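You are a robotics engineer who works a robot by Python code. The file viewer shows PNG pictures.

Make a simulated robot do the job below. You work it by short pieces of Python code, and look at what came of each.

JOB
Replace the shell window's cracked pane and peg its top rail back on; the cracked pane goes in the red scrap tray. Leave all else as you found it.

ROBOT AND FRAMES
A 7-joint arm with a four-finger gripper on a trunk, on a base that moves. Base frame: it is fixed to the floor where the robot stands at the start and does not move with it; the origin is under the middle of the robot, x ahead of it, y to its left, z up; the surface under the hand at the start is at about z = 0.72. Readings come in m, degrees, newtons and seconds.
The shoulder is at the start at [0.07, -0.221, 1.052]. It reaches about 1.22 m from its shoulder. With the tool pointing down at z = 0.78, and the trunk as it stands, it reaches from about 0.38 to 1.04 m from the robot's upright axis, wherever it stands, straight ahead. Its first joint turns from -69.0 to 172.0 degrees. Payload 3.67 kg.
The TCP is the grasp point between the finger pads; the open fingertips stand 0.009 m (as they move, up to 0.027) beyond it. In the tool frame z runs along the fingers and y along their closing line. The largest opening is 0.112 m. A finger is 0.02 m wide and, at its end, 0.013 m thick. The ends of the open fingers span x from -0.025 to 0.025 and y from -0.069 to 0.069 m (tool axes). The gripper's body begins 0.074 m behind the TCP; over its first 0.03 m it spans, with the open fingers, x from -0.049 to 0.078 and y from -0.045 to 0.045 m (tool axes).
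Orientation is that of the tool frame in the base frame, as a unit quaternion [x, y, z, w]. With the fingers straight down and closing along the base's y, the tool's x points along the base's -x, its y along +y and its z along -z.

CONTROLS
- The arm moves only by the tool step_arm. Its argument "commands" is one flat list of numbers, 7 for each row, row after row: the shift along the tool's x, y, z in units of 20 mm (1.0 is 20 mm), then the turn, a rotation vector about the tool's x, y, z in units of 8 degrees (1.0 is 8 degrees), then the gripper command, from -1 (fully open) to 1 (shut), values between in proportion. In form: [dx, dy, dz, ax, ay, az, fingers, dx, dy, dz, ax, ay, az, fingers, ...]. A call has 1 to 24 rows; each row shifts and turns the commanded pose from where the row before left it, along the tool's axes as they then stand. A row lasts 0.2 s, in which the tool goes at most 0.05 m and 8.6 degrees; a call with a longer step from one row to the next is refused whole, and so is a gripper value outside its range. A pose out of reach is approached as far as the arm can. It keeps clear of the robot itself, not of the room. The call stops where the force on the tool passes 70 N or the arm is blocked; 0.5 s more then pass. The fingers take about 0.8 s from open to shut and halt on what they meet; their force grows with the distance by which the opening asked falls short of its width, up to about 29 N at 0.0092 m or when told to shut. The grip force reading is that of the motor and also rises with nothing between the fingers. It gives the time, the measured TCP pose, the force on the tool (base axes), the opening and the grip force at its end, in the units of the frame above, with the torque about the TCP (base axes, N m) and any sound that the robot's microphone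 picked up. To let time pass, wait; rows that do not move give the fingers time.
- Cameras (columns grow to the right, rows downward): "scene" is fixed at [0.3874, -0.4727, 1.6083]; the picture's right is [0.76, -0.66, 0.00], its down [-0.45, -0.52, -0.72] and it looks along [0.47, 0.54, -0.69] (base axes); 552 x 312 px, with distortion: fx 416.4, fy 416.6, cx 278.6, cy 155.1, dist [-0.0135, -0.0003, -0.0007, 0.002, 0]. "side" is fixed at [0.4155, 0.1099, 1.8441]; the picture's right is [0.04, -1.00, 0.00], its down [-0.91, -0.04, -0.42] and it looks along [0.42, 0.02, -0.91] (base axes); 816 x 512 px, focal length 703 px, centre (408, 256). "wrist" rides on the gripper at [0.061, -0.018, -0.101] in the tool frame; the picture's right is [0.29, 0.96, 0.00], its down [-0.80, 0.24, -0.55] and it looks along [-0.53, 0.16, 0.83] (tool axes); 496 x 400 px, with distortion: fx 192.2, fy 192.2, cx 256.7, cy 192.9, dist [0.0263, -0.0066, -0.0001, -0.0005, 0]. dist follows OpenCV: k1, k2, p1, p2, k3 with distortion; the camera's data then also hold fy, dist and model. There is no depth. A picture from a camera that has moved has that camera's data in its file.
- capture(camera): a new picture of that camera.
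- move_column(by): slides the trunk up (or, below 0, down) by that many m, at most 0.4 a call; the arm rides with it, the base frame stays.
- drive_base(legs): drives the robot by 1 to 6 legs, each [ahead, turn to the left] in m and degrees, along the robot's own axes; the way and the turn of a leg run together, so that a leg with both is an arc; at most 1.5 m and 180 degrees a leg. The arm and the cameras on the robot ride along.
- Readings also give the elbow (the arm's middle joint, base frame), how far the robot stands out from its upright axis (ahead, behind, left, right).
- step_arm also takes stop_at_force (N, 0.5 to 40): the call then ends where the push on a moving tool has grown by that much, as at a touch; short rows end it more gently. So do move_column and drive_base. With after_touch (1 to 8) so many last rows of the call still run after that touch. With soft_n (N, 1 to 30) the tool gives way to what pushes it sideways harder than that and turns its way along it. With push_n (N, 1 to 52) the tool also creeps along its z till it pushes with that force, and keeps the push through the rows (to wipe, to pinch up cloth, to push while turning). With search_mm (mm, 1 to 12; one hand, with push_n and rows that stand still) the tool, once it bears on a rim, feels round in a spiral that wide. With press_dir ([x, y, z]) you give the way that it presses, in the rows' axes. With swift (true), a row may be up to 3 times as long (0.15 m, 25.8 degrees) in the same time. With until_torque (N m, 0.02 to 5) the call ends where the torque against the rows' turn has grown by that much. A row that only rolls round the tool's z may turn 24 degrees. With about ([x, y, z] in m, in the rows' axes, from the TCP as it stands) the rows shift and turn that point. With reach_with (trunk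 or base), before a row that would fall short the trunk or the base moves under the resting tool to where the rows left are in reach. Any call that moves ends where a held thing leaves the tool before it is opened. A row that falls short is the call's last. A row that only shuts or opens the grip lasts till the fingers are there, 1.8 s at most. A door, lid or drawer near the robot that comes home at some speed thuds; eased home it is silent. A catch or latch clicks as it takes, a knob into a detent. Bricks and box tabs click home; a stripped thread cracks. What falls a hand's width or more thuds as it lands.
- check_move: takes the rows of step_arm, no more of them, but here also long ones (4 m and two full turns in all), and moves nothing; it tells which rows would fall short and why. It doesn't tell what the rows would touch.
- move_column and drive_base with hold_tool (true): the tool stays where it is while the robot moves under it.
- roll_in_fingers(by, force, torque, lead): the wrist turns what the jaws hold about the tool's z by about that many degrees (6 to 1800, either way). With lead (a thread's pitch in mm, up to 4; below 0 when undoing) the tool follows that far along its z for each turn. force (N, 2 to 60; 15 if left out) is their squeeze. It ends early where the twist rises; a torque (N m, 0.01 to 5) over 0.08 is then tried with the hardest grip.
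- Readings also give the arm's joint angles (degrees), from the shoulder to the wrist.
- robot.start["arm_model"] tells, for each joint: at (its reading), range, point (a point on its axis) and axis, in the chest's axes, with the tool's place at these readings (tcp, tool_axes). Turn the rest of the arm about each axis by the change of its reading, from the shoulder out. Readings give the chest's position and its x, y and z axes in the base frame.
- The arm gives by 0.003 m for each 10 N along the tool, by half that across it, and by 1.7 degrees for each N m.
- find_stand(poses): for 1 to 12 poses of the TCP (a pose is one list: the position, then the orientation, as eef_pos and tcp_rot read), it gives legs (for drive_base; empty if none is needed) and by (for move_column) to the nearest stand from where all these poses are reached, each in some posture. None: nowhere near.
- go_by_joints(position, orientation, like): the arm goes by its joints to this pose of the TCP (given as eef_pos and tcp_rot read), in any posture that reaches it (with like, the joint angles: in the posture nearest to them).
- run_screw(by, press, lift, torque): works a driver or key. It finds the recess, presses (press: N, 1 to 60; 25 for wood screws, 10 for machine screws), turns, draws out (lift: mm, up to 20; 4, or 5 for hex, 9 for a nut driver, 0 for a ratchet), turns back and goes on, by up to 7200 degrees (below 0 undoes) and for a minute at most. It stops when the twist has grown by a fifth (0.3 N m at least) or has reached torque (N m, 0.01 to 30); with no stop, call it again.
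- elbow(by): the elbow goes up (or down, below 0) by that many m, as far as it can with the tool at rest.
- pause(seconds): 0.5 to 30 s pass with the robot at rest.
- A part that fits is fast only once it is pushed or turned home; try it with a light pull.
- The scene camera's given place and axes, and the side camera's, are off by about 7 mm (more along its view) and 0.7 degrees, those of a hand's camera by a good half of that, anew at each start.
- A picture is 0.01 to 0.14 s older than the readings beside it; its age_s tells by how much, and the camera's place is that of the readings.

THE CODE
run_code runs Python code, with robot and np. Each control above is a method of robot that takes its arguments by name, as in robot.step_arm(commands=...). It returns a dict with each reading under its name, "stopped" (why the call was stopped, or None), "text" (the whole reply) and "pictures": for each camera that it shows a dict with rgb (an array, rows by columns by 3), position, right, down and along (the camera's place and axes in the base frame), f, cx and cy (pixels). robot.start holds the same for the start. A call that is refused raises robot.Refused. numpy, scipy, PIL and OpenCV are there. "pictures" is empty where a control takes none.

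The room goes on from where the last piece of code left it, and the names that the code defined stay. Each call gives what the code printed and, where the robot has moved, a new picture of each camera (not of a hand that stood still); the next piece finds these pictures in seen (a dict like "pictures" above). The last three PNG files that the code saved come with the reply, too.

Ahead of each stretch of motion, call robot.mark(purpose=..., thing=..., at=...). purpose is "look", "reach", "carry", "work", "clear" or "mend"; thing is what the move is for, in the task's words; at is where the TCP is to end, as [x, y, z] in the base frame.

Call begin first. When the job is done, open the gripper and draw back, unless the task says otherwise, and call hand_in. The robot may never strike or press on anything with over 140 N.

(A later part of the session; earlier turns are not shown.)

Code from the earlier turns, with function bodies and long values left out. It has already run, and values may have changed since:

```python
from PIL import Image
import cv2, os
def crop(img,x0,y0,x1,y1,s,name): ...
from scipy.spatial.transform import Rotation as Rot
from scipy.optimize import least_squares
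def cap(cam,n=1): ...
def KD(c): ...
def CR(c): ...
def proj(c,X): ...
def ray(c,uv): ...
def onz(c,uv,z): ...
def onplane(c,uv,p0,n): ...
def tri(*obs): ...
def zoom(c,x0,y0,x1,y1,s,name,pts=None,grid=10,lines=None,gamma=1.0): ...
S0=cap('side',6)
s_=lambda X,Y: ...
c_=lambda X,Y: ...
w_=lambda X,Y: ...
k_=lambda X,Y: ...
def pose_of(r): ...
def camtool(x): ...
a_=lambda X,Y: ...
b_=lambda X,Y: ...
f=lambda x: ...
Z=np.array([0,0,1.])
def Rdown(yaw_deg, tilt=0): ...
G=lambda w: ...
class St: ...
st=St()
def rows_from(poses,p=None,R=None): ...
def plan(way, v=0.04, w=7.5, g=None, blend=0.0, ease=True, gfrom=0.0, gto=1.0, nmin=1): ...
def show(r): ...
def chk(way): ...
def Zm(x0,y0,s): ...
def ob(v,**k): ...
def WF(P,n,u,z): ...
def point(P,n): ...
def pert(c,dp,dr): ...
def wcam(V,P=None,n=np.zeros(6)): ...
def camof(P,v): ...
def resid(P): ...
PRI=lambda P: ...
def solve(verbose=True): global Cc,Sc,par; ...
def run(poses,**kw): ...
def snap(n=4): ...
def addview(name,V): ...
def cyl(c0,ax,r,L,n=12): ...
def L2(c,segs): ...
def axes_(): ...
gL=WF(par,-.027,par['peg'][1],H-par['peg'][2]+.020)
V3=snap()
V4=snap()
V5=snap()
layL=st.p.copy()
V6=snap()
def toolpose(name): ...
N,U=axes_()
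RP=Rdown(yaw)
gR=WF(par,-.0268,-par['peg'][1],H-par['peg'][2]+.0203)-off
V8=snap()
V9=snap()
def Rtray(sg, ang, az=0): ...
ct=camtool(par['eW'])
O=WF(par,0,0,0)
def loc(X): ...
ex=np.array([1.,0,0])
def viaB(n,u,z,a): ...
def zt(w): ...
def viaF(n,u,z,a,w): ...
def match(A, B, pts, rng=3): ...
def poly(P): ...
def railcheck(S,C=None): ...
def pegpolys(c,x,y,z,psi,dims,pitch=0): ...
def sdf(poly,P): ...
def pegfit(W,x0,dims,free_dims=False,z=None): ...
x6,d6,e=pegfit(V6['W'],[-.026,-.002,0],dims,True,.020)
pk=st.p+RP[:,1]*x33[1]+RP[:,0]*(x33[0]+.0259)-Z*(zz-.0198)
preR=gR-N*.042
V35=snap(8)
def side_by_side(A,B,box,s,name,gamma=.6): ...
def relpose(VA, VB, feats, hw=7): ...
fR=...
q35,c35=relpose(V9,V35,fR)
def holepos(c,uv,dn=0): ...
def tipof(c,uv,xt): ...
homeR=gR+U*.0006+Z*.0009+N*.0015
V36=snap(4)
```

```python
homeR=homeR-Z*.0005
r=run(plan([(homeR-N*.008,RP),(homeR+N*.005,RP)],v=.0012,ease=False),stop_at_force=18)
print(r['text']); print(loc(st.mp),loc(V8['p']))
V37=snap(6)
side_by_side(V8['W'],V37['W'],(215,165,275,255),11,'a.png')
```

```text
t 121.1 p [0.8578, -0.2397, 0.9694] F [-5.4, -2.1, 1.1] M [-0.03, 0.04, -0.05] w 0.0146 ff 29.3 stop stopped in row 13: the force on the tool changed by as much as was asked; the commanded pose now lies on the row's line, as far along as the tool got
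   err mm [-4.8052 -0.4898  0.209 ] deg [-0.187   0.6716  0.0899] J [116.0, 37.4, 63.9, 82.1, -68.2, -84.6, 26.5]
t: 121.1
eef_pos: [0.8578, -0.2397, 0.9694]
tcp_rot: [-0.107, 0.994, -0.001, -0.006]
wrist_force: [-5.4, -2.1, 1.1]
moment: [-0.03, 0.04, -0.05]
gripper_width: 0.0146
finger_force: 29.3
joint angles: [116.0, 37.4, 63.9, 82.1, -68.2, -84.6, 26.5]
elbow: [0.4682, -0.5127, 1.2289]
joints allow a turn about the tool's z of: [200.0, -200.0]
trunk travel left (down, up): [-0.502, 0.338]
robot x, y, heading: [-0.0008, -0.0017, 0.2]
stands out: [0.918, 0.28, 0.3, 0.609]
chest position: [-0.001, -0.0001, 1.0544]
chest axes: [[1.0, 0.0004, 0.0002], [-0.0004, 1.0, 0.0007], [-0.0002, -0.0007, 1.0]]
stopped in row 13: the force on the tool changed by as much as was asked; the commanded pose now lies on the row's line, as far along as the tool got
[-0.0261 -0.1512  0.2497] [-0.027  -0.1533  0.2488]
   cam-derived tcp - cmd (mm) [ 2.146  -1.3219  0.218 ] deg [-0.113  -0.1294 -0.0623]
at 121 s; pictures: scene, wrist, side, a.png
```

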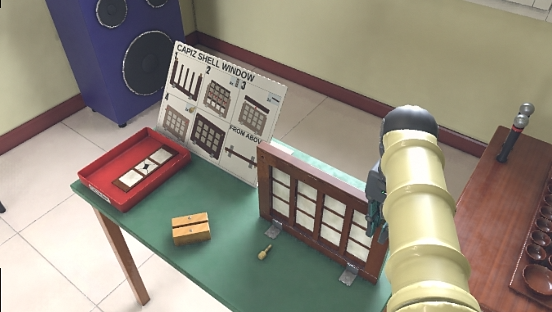

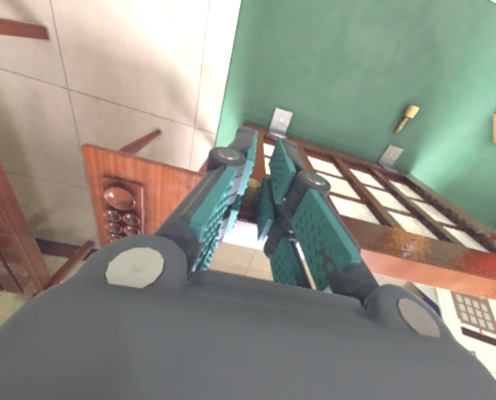

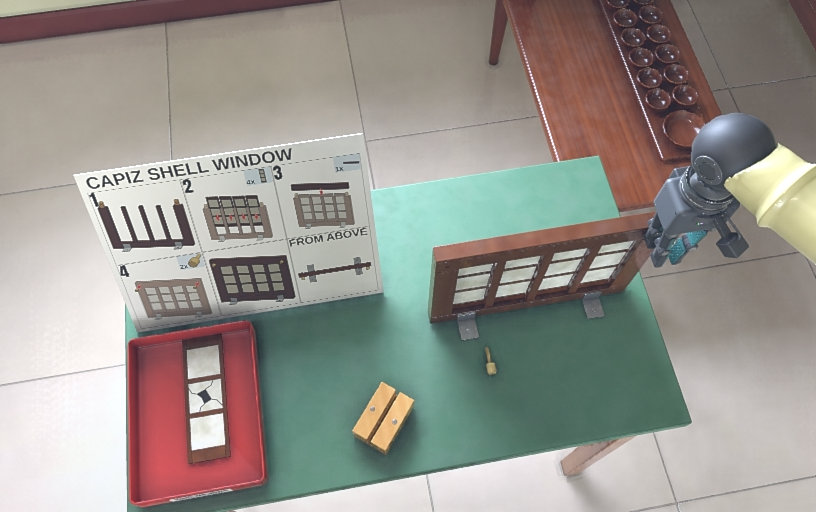

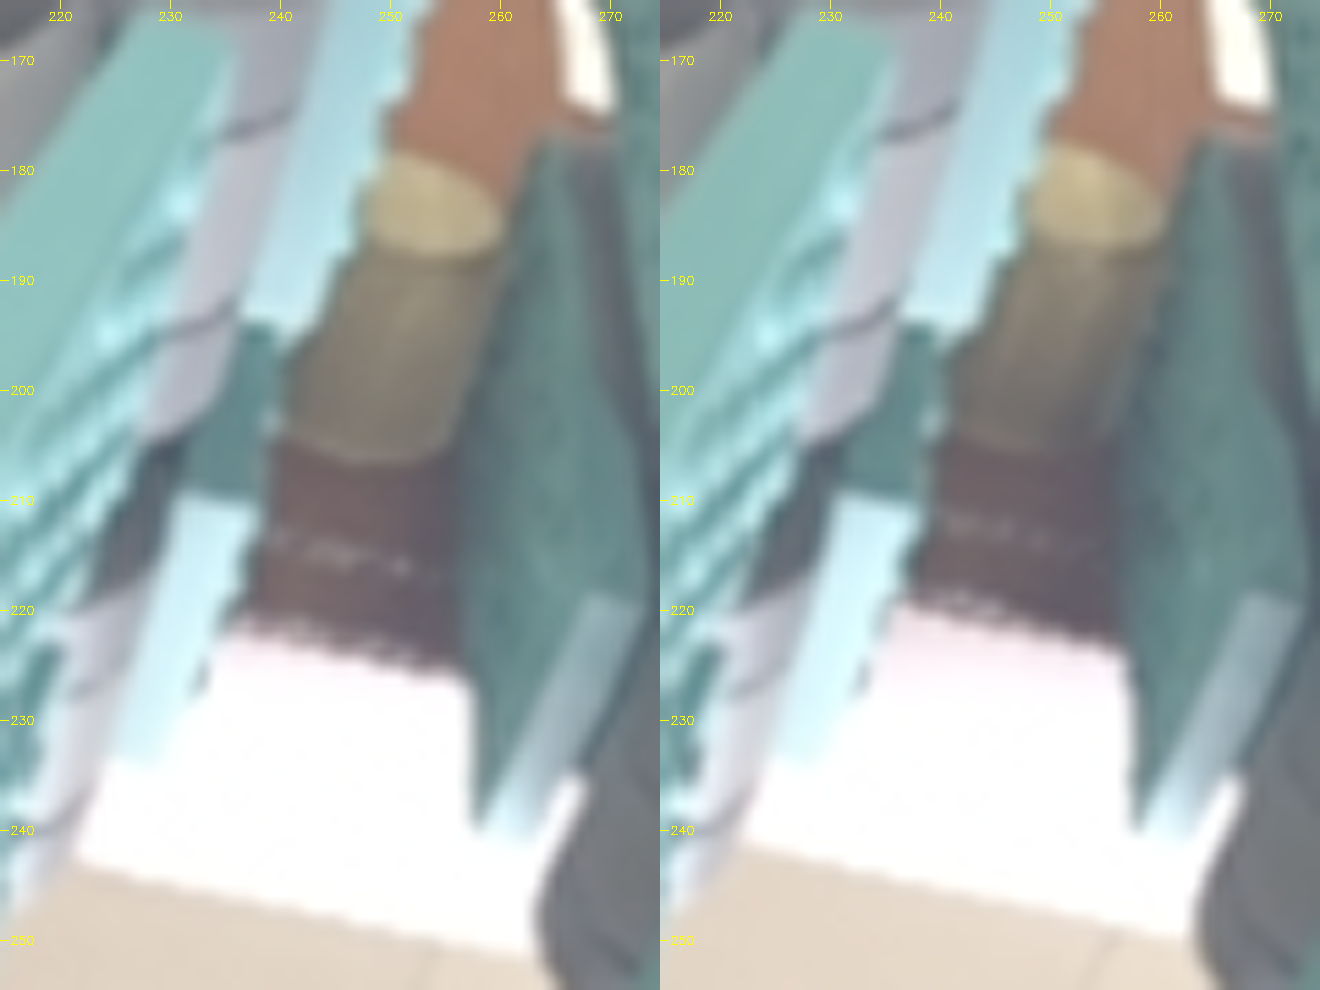

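```python
st.p=homeR+N*.0006; st.R=RP.copy(); p_=st.p.copy()
robot.mark(purpose='clear',thing='right peg: let go',at=list(p_-N*.04))
r=run([(p_,RP,G(.016)),(p_,RP,G(.024)),(p_-N*.002,RP,G(.034))])
pickL=layL-U*.0019+U*.0016
robot.mark(purpose='reach',thing='left peg',at=list(pickL))
ps=plan([(p_-N*.05,RP),(pickL+Z*.085,RP),(pickL+Z*.022,RP)],v=.04,blend=.025,g=G(.04))
res=robot.check_move(commands=rows_from(ps)); print(len(ps),res['text'])
if 'every row is in reach' in res['text']:
    r=run(ps); print(r['elbow'])
    V38=snap(8)
    side_by_side(S0,V38['S'],(635,205,685,255),14,'a.png',.8)
    print('right peg against the start',match(S0,V38['S'],poly([(650,230),(663,229),(667,246),(653,248)])))
    zz=.020+(V38['pc'][2]+V38['p'][2])/2-.7477; print(zz)
    x38,_,e=pegfit(V38['W'],[-.026,.0,0],d6,False,zz); print(x38[:2],np.degrees(x38[2]),e)
    ln=[(p[i-1],p[i]) for p in pegpolys(ct,x38[0],x38[1],zz,x38[2],d6) for i in range(len(p))]
    zoom(V38['W'],220,150,285,220,12,'b.png',gamma=.7,lines=ln)
```

```text
t 122.8 p [0.8572, -0.2403, 0.9699] F [0.4, 0.3, -0.4] M [-0.03, 0.01, 0.02] w 0.0336 ff 0.0 stop None
   err mm [0.8503 0.2625 0.709 ] deg [ 0.0122 -0.114   0.0899] J [116.3, 37.9, 63.8, 82.8, -68.5, -83.8, 26.7]
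11 every row is in reach
t 125.6 p [0.7198, -0.0244, 0.7711] F [-1.1, 0.5, -0.2] M [-0.01, 0.02, -0.01] w 0.0398 ff 0.1 stop None
   err mm [ 0.3367 -1.798   1.1   ] deg [ 0.1262 -0.1018  0.0899] J [107.6, 26.6, 60.4, 103.0, -78.5, -66.0, 57.7]
[0.53, -0.4268, 1.1834]
   cam-derived tcp - cmd (mm) [ 1.5534 -1.4769  1.5323] deg [ 0.0502 -0.2102 -0.0508]
right peg against the start (array([-0.3307, -0.2325]), np.float64(0.23824204583714403))
0.04361613501152828
[-0.0265  0.0004] 0.5089890143674801 0.08923049715131084
at 126 s; pictures: scene, wrist, side, a.png, b.png
```

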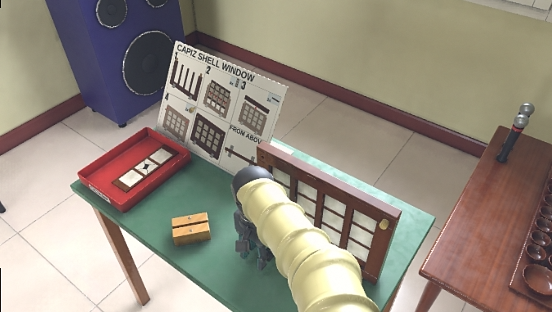

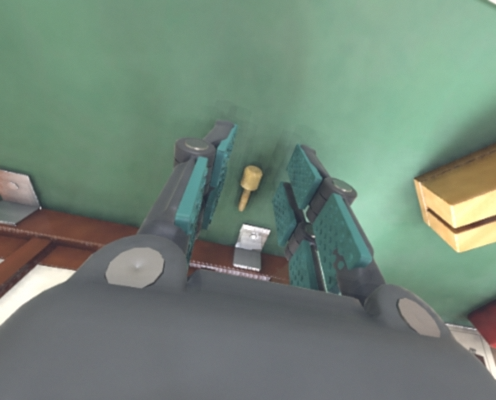

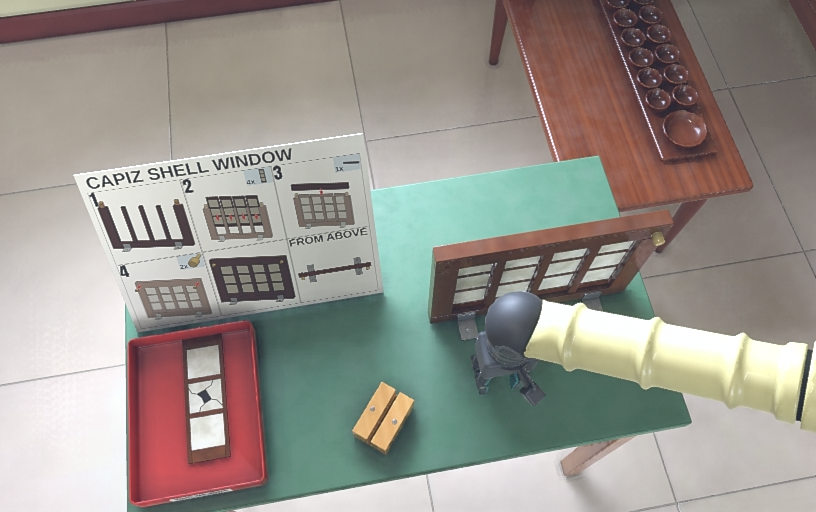

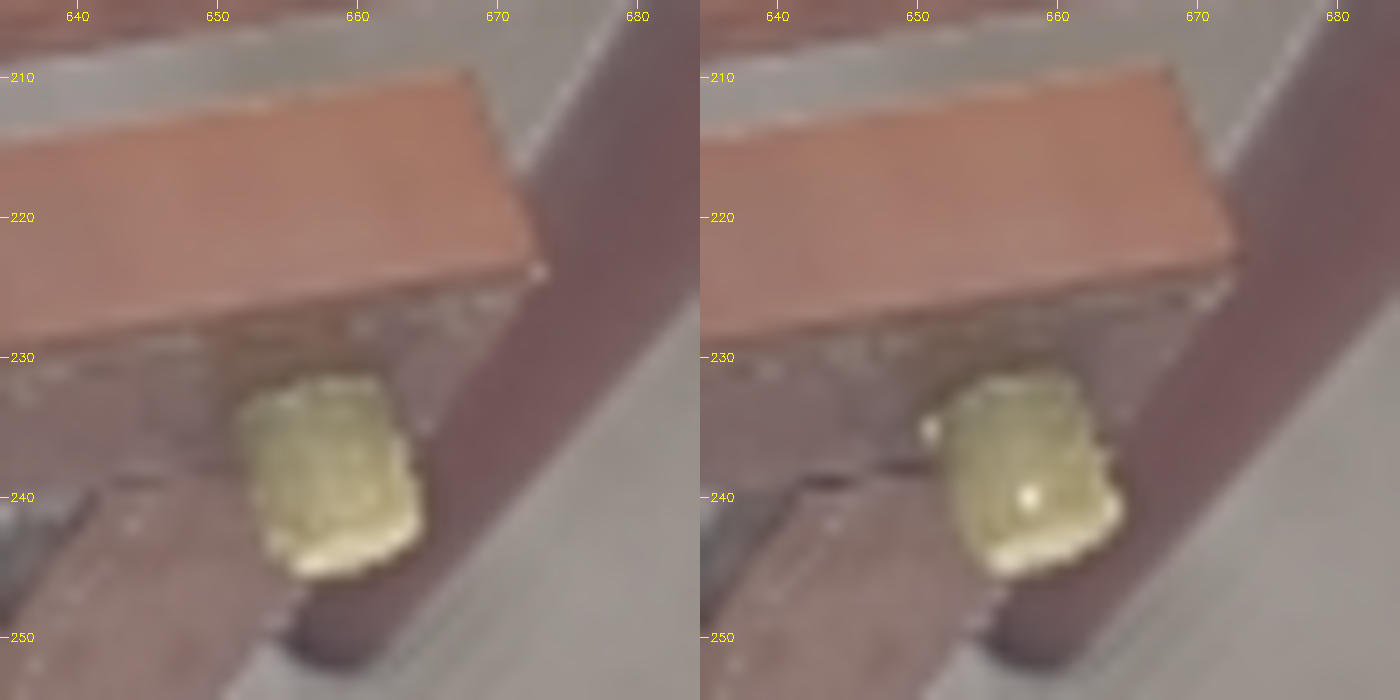

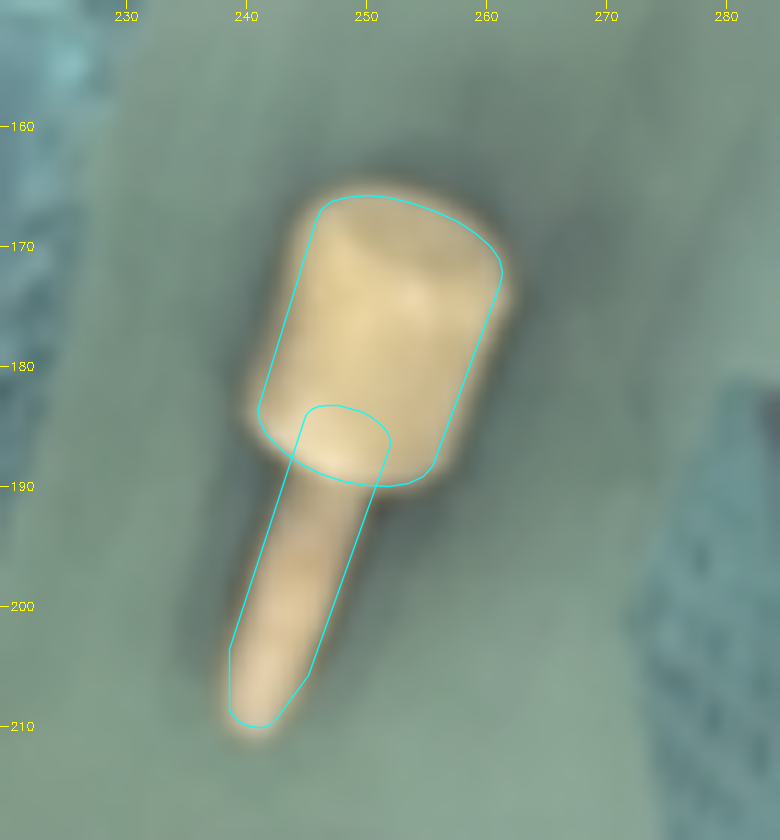

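```python
pk=st.p+RP[:,1]*x38[1]+RP[:,0]*(x38[0]+.0262)-Z*(zz-.0200)
print(pk-layL)
r=run(plan([(pk+Z*.008,RP),(pk,RP)],v=.01,g=G(.026),blend=.004))
r=run([(pk,RP,G(.018)),(pk,RP,G(.012)),(pk,RP,1.),(pk,RP,1.)]); print(r.get('mean force'))
V39=snap(4)
if .013<r['gripper_width']<.017:
    preL=gL-N*.042
    robot.mark(purpose='carry',thing='left peg: to its hole in the top rail',at=list(preL))
    r=run(plan([(pk+Z*.06,RP),(preL-N*.025-Z*.012,RP),(preL,RP)],v=.035,blend=.025))
    V40=snap(8)
    side_by_side(V4['W'],V40['W'],(215,175,275,265),13,'a.png')
    side_by_side(V4['W'],V40['W'],(0,20,496,300),2,'b.png',.9)
```

```text
[ 0.0002  0.0002 -0.0016]
t 127.2 p [0.7194, -0.023, 0.7491] F [-0.1, -0.2, 0.0] M [0.04, -0.02, -0.01] w 0.026 ff 0.1 stop None
   err mm [-0.2387 -0.8524  2.7161] deg [ 0.2401 -0.0896  0.0899] J [106.5, 25.8, 59.1, 102.4, -79.4, -64.3, 57.9]
t 128.1 p [0.7193, -0.0232, 0.7489] F [-0.4, -1.2, -0.2] M [0.0, 0.01, 0.02] w 0.0149 ff 29.0 stop None
   err mm [-0.3387 -1.0524  2.5161] deg [ 0.2401 -0.0896  0.0899] J [106.5, 25.8, 59.1, 102.4, -79.4, -64.2, 57.9]
[0.0, -0.12, 0.14]
   cam-derived tcp - cmd (mm) [ 1.8828 -0.1027  2.4536] deg [ 0.1741 -0.0456 -0.0404]
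t 130.3 p [0.7509, 0.0498, 0.9705] F [0.6, -0.5, 0.1] M [-0.04, 0.0, -0.01] w 0.0149 ff 29.1 stop None
   err mm [-0.1477  0.3544  1.5229] deg [0.114  0.0122 0.0899] J [117.0, 19.9, 69.0, 92.4, -64.7, -78.8, 53.0]
   cam-derived tcp - cmd (mm) [ 1.2808 -0.758   1.3205] deg [ 0.1817 -0.0004 -0.0154]
at 130 s; pictures: scene, wrist, side, a.png, b.png
```

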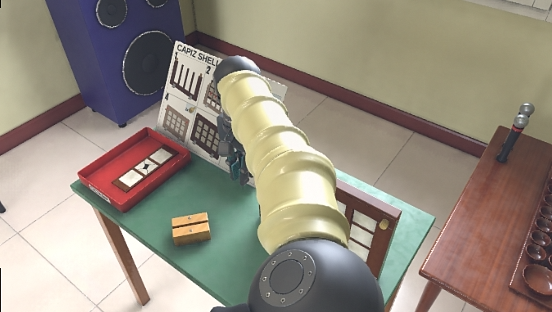

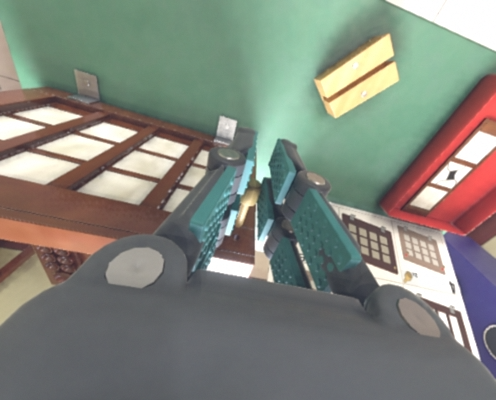

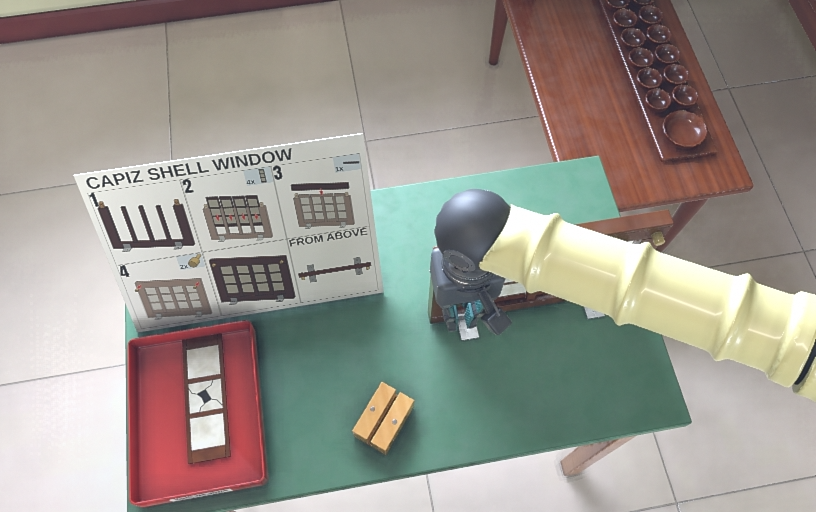

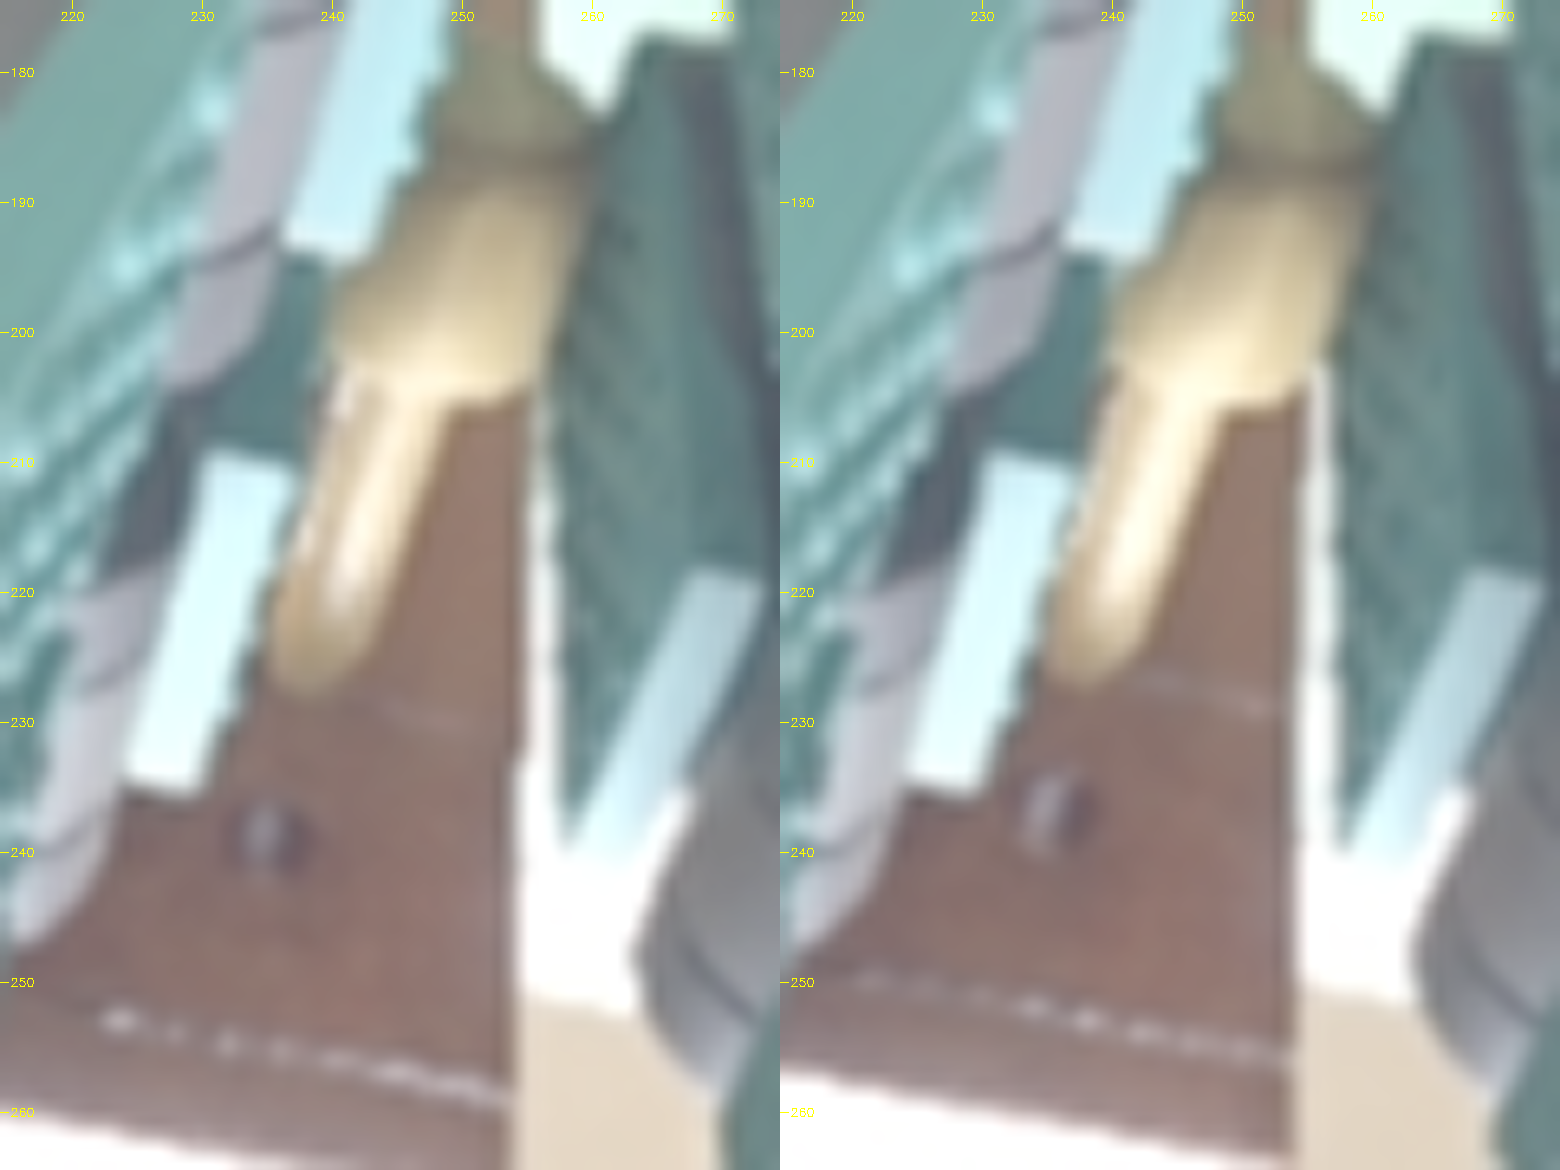

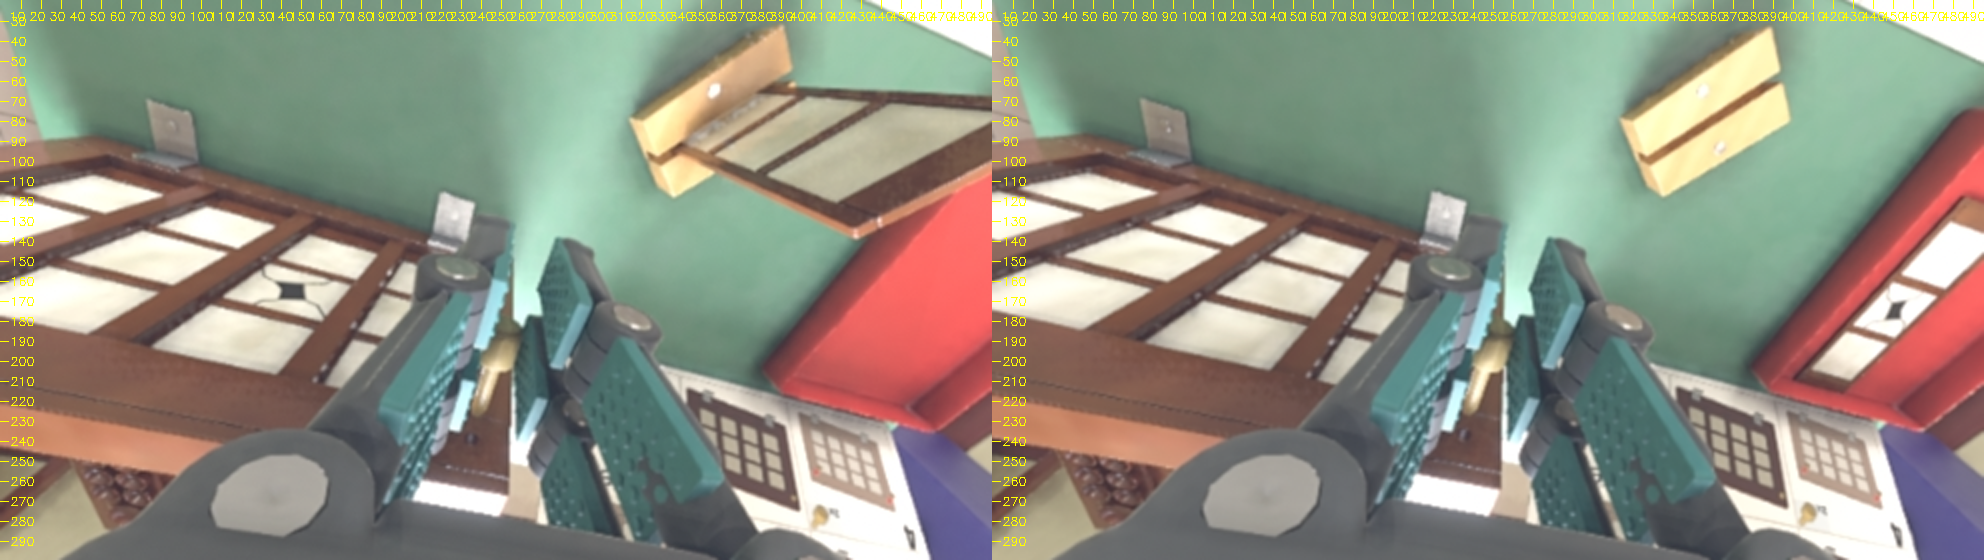

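```python
fL=[((78,73),'tab'),((93,78),'tab'),((222,119),'tab'),((233,122),'tab'),((318,80),'blk'),((388,37),'blk'),((336,112),'blk'),((78,122),'win'),((45,113),'win'),((100,125),'win'),((132,134),'win'),((108,155),'win'),((38,157),'win'),((45,181),'win'),((72,167),'win'),((386,205),'tab'),((120,170),'face')]
q40,c40=relpose(V4,V40,fL,6)
print('hand in side view',match(V4['S'],V40['S'],poly([(440,305),(480,305),(480,335),(440,335)])))
print('V4 hole',holepos(wcam(V4),(235.3,238.9)),'now hole',holepos(c40,(235.8,237.1),.0006))
for nm,c in(('V4',wcam(V4)),('now',c40),('now raw',wcam(V40))):
    print(nm,'tcp',loc(c['position']-CR(c).T@CR(ct)@ct['position']))
print('readings',loc(V3['p']),loc(V4['p']),loc(V40['p']),'pick z',V5['p'][2],V5['pc'][2],V6['pc'][2],V39['p'][2],V39['pc'][2])
print('rail top edge',[loc(onplane(c,uv,O+N*dn,N)) for c,uv,dn in((wcam(V4),(222,260.9),0),(c40,(222,257.6),.0006))])
```

```text
dN,dU,dZ mm [0.0043 0.9636 3.0905] +- [0.6516 0.6109 0.2653] rot deg [-0.012   0.0746  0.1076] res [-0.   0.1  0.1 -0.1 -0.2 -0.1 -0.2  0.2 -0.4  0.   0.2 -0.9 -0.4  0.2 -0.2  0.2 -0.2 -0.3  0.1 -0.  -0.   0.1  0.9 -0.7 -0.2  0.1  0.2 -0.1 -0.   0.   0.2
  0.5  0.2  0.2]
hand in side view (array([-0.0368, -0.5163]), np.float64(0.17625051812093953))
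V4 hole [-0.      0.1546  0.228 ] now hole [0.0006 0.156  0.2283]
V4 tcp [-0.0685  0.1538  0.2476]
now tcp [-0.0685  0.1547  0.2507]
now raw tcp [-0.0682  0.153   0.2506]
readings [-0.0267  0.1554  0.2491] [-0.07    0.1541  0.2491] [-0.0694  0.1544  0.2508] pick z 0.7476 0.7492943812193422 0.7492827454547515 0.7489 0.7488374922315745
rail top edge [array([0.    , 0.1467, 0.2523]), array([0.0006, 0.1473, 0.252 ])]
at 130 s; pictures: none, as the robot has not moved
```

```python
homeL=gL+U*.0010-Z*.0011+N*.0010
robot.mark(purpose='work',thing='left peg: push it home',at=list(homeL))
r=run(plan([(homeL-N*.036,RP),(homeL-N*.010,RP)],v=.0022,ease=False),stop_at_force=5)
print(loc(st.mp),loc(V3['p']))
V41=snap(4)
side_by_side(V3['W'],V41['W'],(215,165,275,255),11,'a.png')
```

```text
t 134.1 p [0.7835, 0.0584, 0.9693] F [0.3, -0.5, -0.3] M [0.0, -0.05, 0.05] w 0.0149 ff 28.6 stop None
   err mm [0.4086 1.0043 1.4229] deg [0.3419 0.0365 0.0899] J [115.1, 17.8, 69.7, 86.6, -65.1, -80.1, 50.0]
[-0.0357  0.1559  0.2496] [-0.0267  0.1554  0.2491]
   cam-derived tcp - cmd (mm) [1.4085 0.7595 2.5362] deg [ 0.172  -0.1242  0.0717]
at 134 s; pictures: scene, wrist, side, a.png
```

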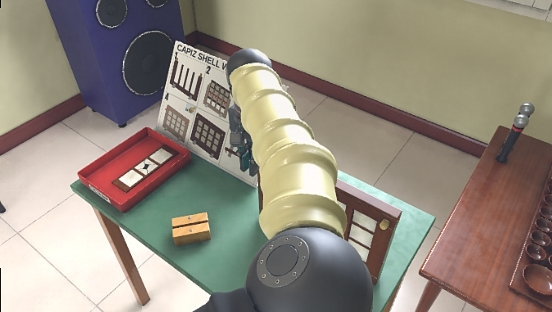

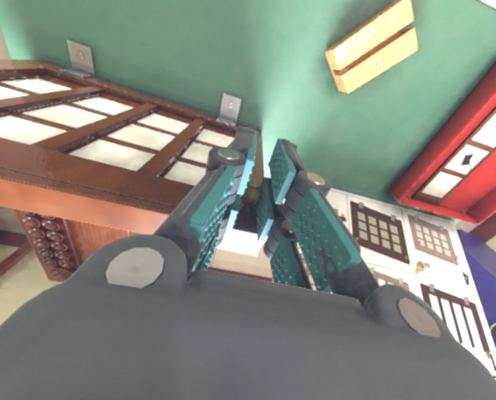

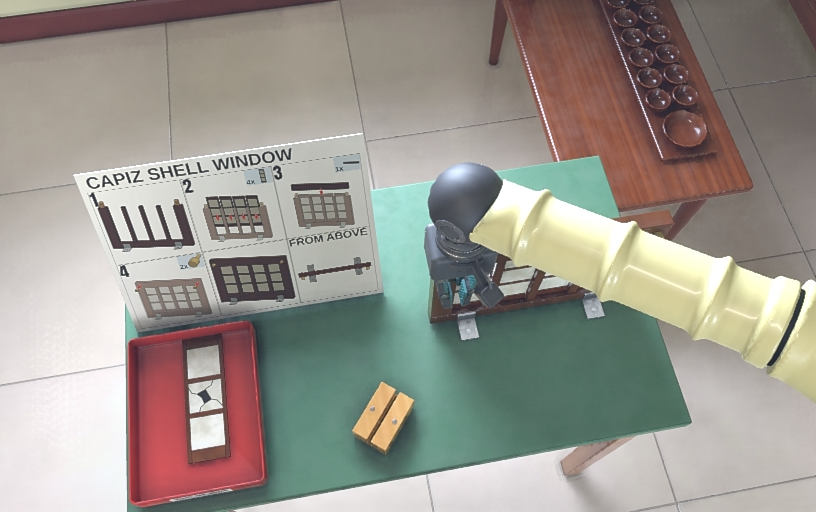

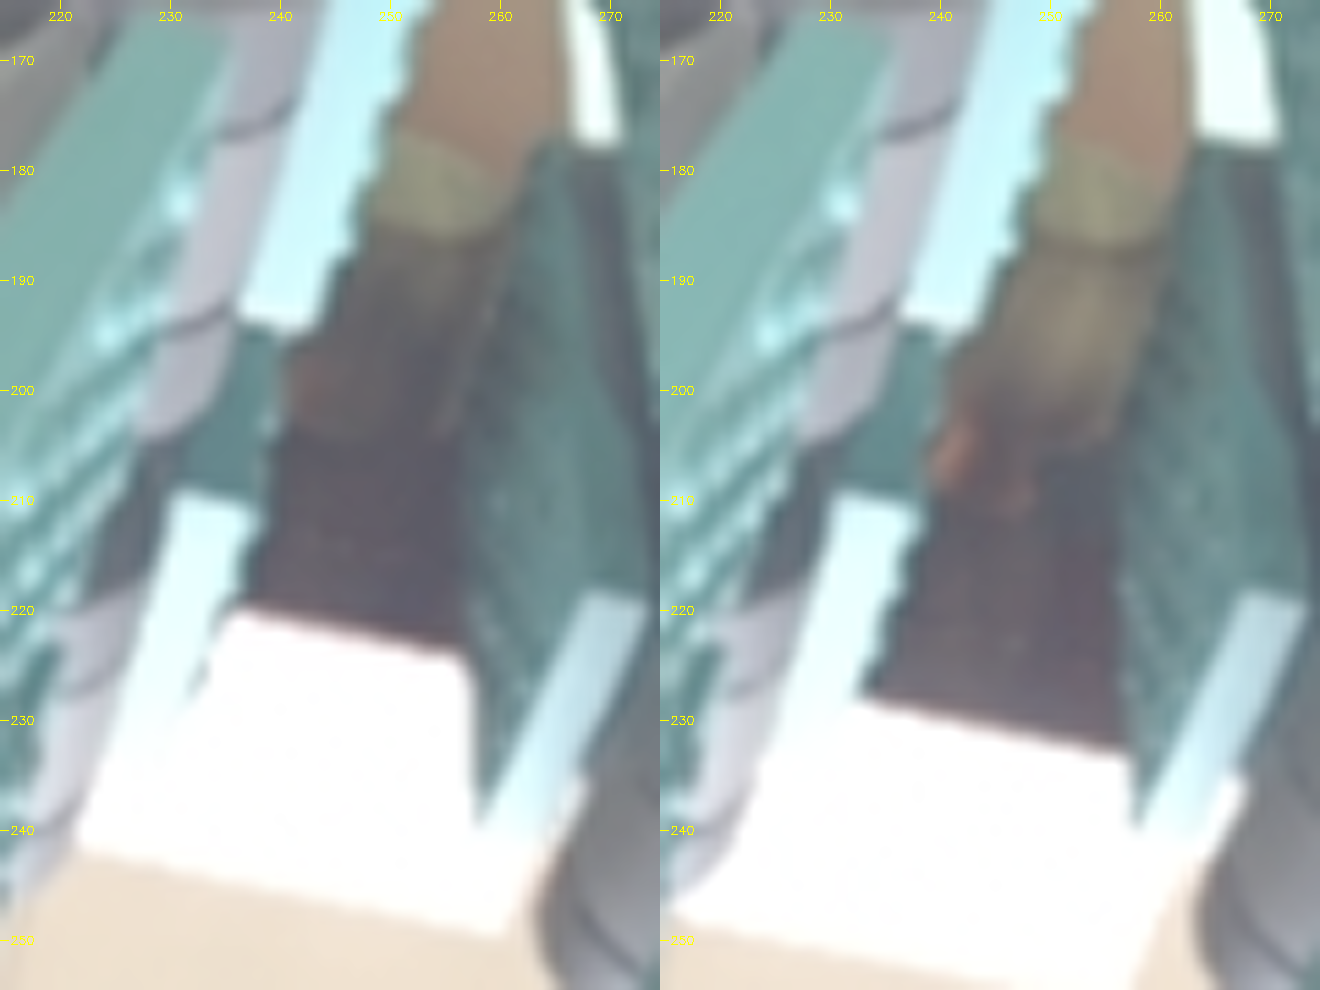

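```python
r=run(plan([(homeL+N*.005,RP)],v=.0012,ease=False),stop_at_force=18)
print(loc(st.mp),loc(V3['p']))
V42=snap(6)
side_by_side(V3['W'],V42['W'],(215,165,275,255),11,'a.png',.5)
```

```text
t 137.2 p [0.7922, 0.0613, 0.9694] F [-3.8, -1.8, 0.9] M [0.01, -0.05, 0.0] w 0.0143 ff 28.8 stop stopped in row 13: the force on the tool changed by as much as was asked; the commanded pose now lies on the row's line, as far along as the tool got
   err mm [-5.5527  0.7349  1.5229] deg [0.1018 0.1262 0.0899] J [115.0, 17.0, 69.2, 84.9, -64.6, -80.2, 48.9]
[-0.0266  0.1569  0.2497] [-0.0267  0.1554  0.2491]
   cam-derived tcp - cmd (mm) [ 1.4856 -0.5273 -0.9654] deg [ 0.0763  0.0395 -0.0116]
at 137 s; pictures: scene, wrist, side, a.png
```

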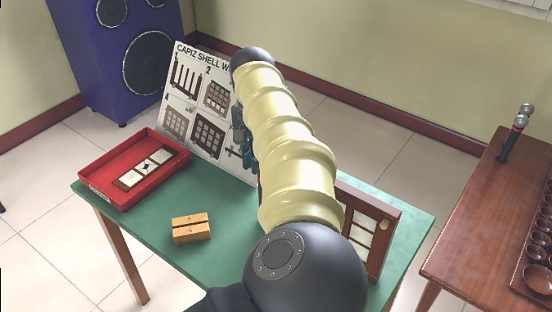

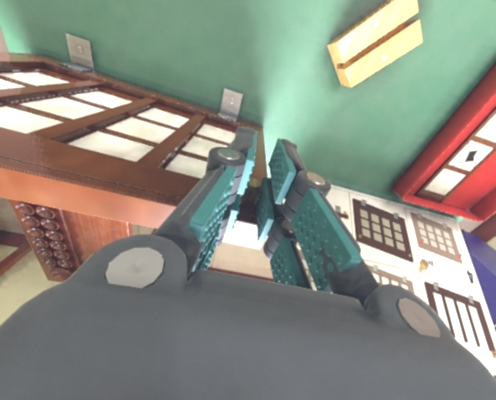

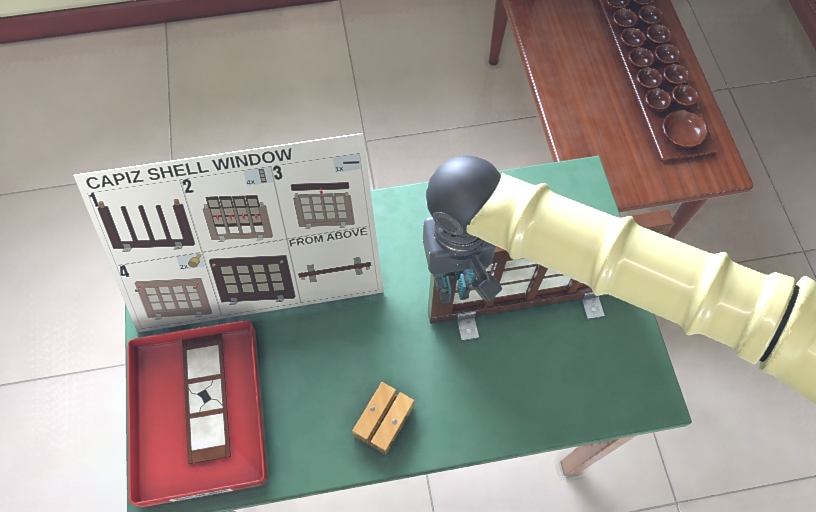

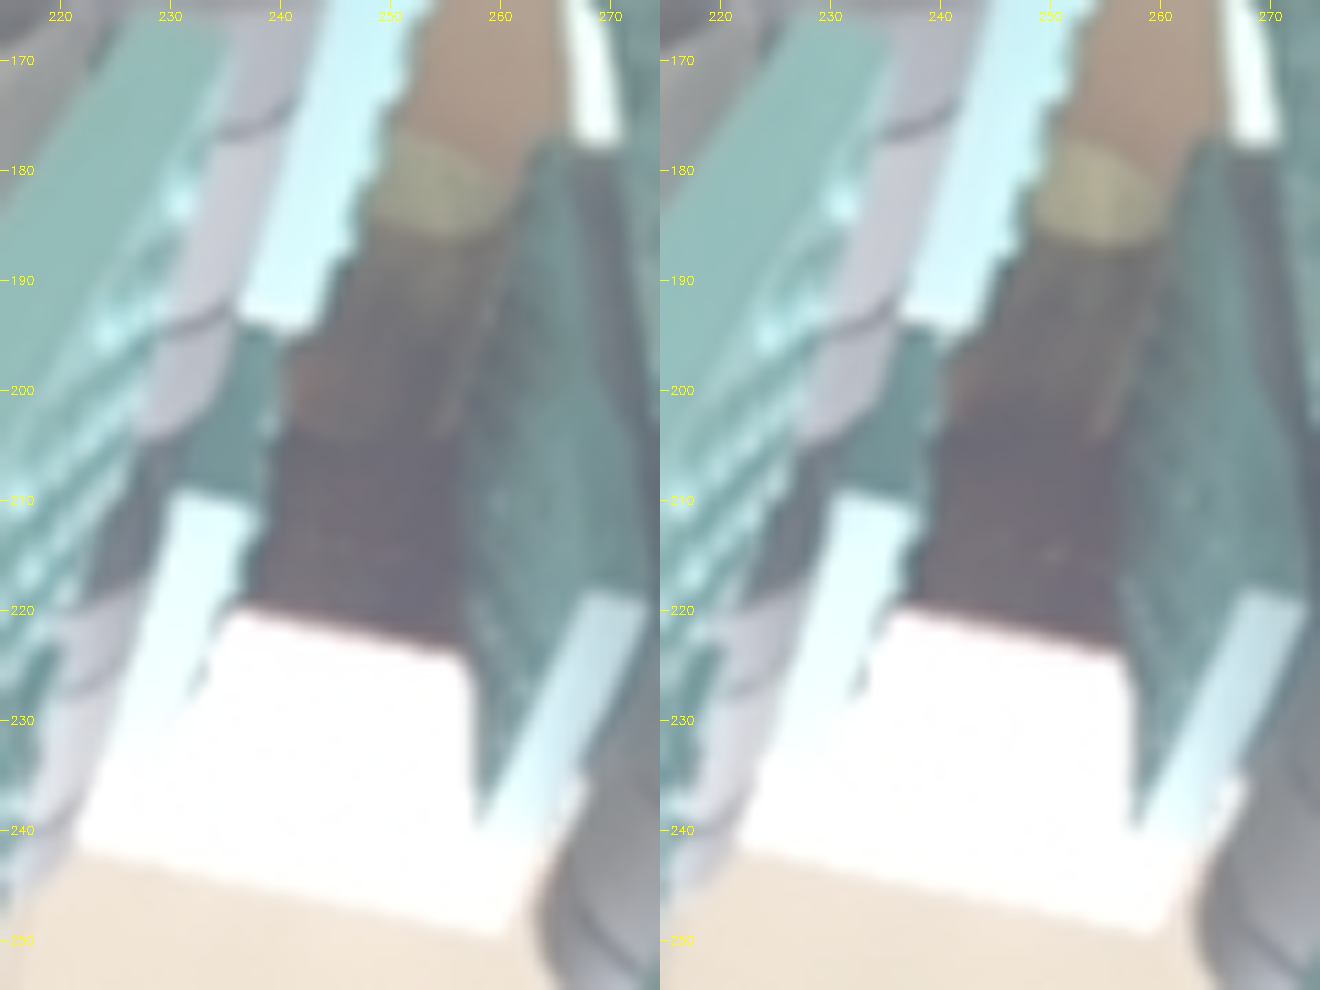

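```python
st.p=homeL+N*.0004; st.R=RP.copy(); p_=st.p.copy()
end=np.array([.60,.02,1.07])
robot.mark(purpose='clear',thing='left peg: let go and draw back',at=list(end))
r=run([(p_,RP,G(.016)),(p_,RP,G(.024)),(p_-N*.002,RP,G(.034))])
r=run(plan([(p_-N*.05,RP),(end,RP)],v=.035,blend=.025,g=-1.,gfrom=.25))
V43=snap(8)
print('left peg',match(S0,V43['S'],poly([(440,264),(454,263),(457,280),(443,282)])),'right peg',match(S0,V43['S'],poly([(650,230),(663,229),(667,246),(653,248)])))
railcheck(V43['S'])
print('tray',match(S0,V43['S'],poly([(235,312),(265,312),(265,345),(235,345)])),'card',match(S0,V43['S'],poly([(300,150),(370,140),(375,220),(310,225)])))
zoom(V43['S'],420,200,690,330,6,'a.png',gamma=.8)
zoom(V43['W'],0,40,496,300,3,'b.png',gamma=.8)
side_by_side(S0,V43['S'],(425,240,475,290),14,'c.png',.8)
```

```text
t 138.5 p [0.7912, 0.0592, 0.9677] F [1.3, 0.1, -0.5] M [-0.02, 0.02, -0.02] w 0.0339 ff 0.2 stop None
   err mm [-0.1017  0.0294 -0.1771] deg [0.2279 0.0244 0.2038] J [115.1, 17.2, 69.1, 85.2, -64.6, -80.0, 49.0]
t 140.9 p [0.5995, 0.0229, 1.0711] F [0.5, 0.1, -0.3] M [-0.01, -0.02, 0.01] w 0.1121 ff 0.1 stop None
   err mm [-0.5  2.9  1.1] deg [-0.1262  0.1018  0.0899] J [128.1, 27.6, 73.7, 110.4, -57.5, -82.1, 63.1]
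   cam-derived tcp - cmd (mm) [2.3532 2.4508 0.6539] deg [-0.1116 -0.0136  0.1696]
left peg (array([ 0.4519, -0.4972]), np.float64(0.26773715660732034)) right peg (array([ 0.639 , -0.0304]), np.float64(0.2819937453533253))
left end (array([ 0.4036, -0.4923]), np.float64(0.11957725153667277)) right (array([-2.0049, -0.102 ]), np.float64(0.09993840316689047))
tray (array([0.0347, 0.045 ]), np.float64(0.0934000498942179)) card (array([ 0.0027, -0.0017]), np.float64(0.08617424168463492))
at 141 s; pictures: scene, wrist, side, a.png, b.png, c.png
```

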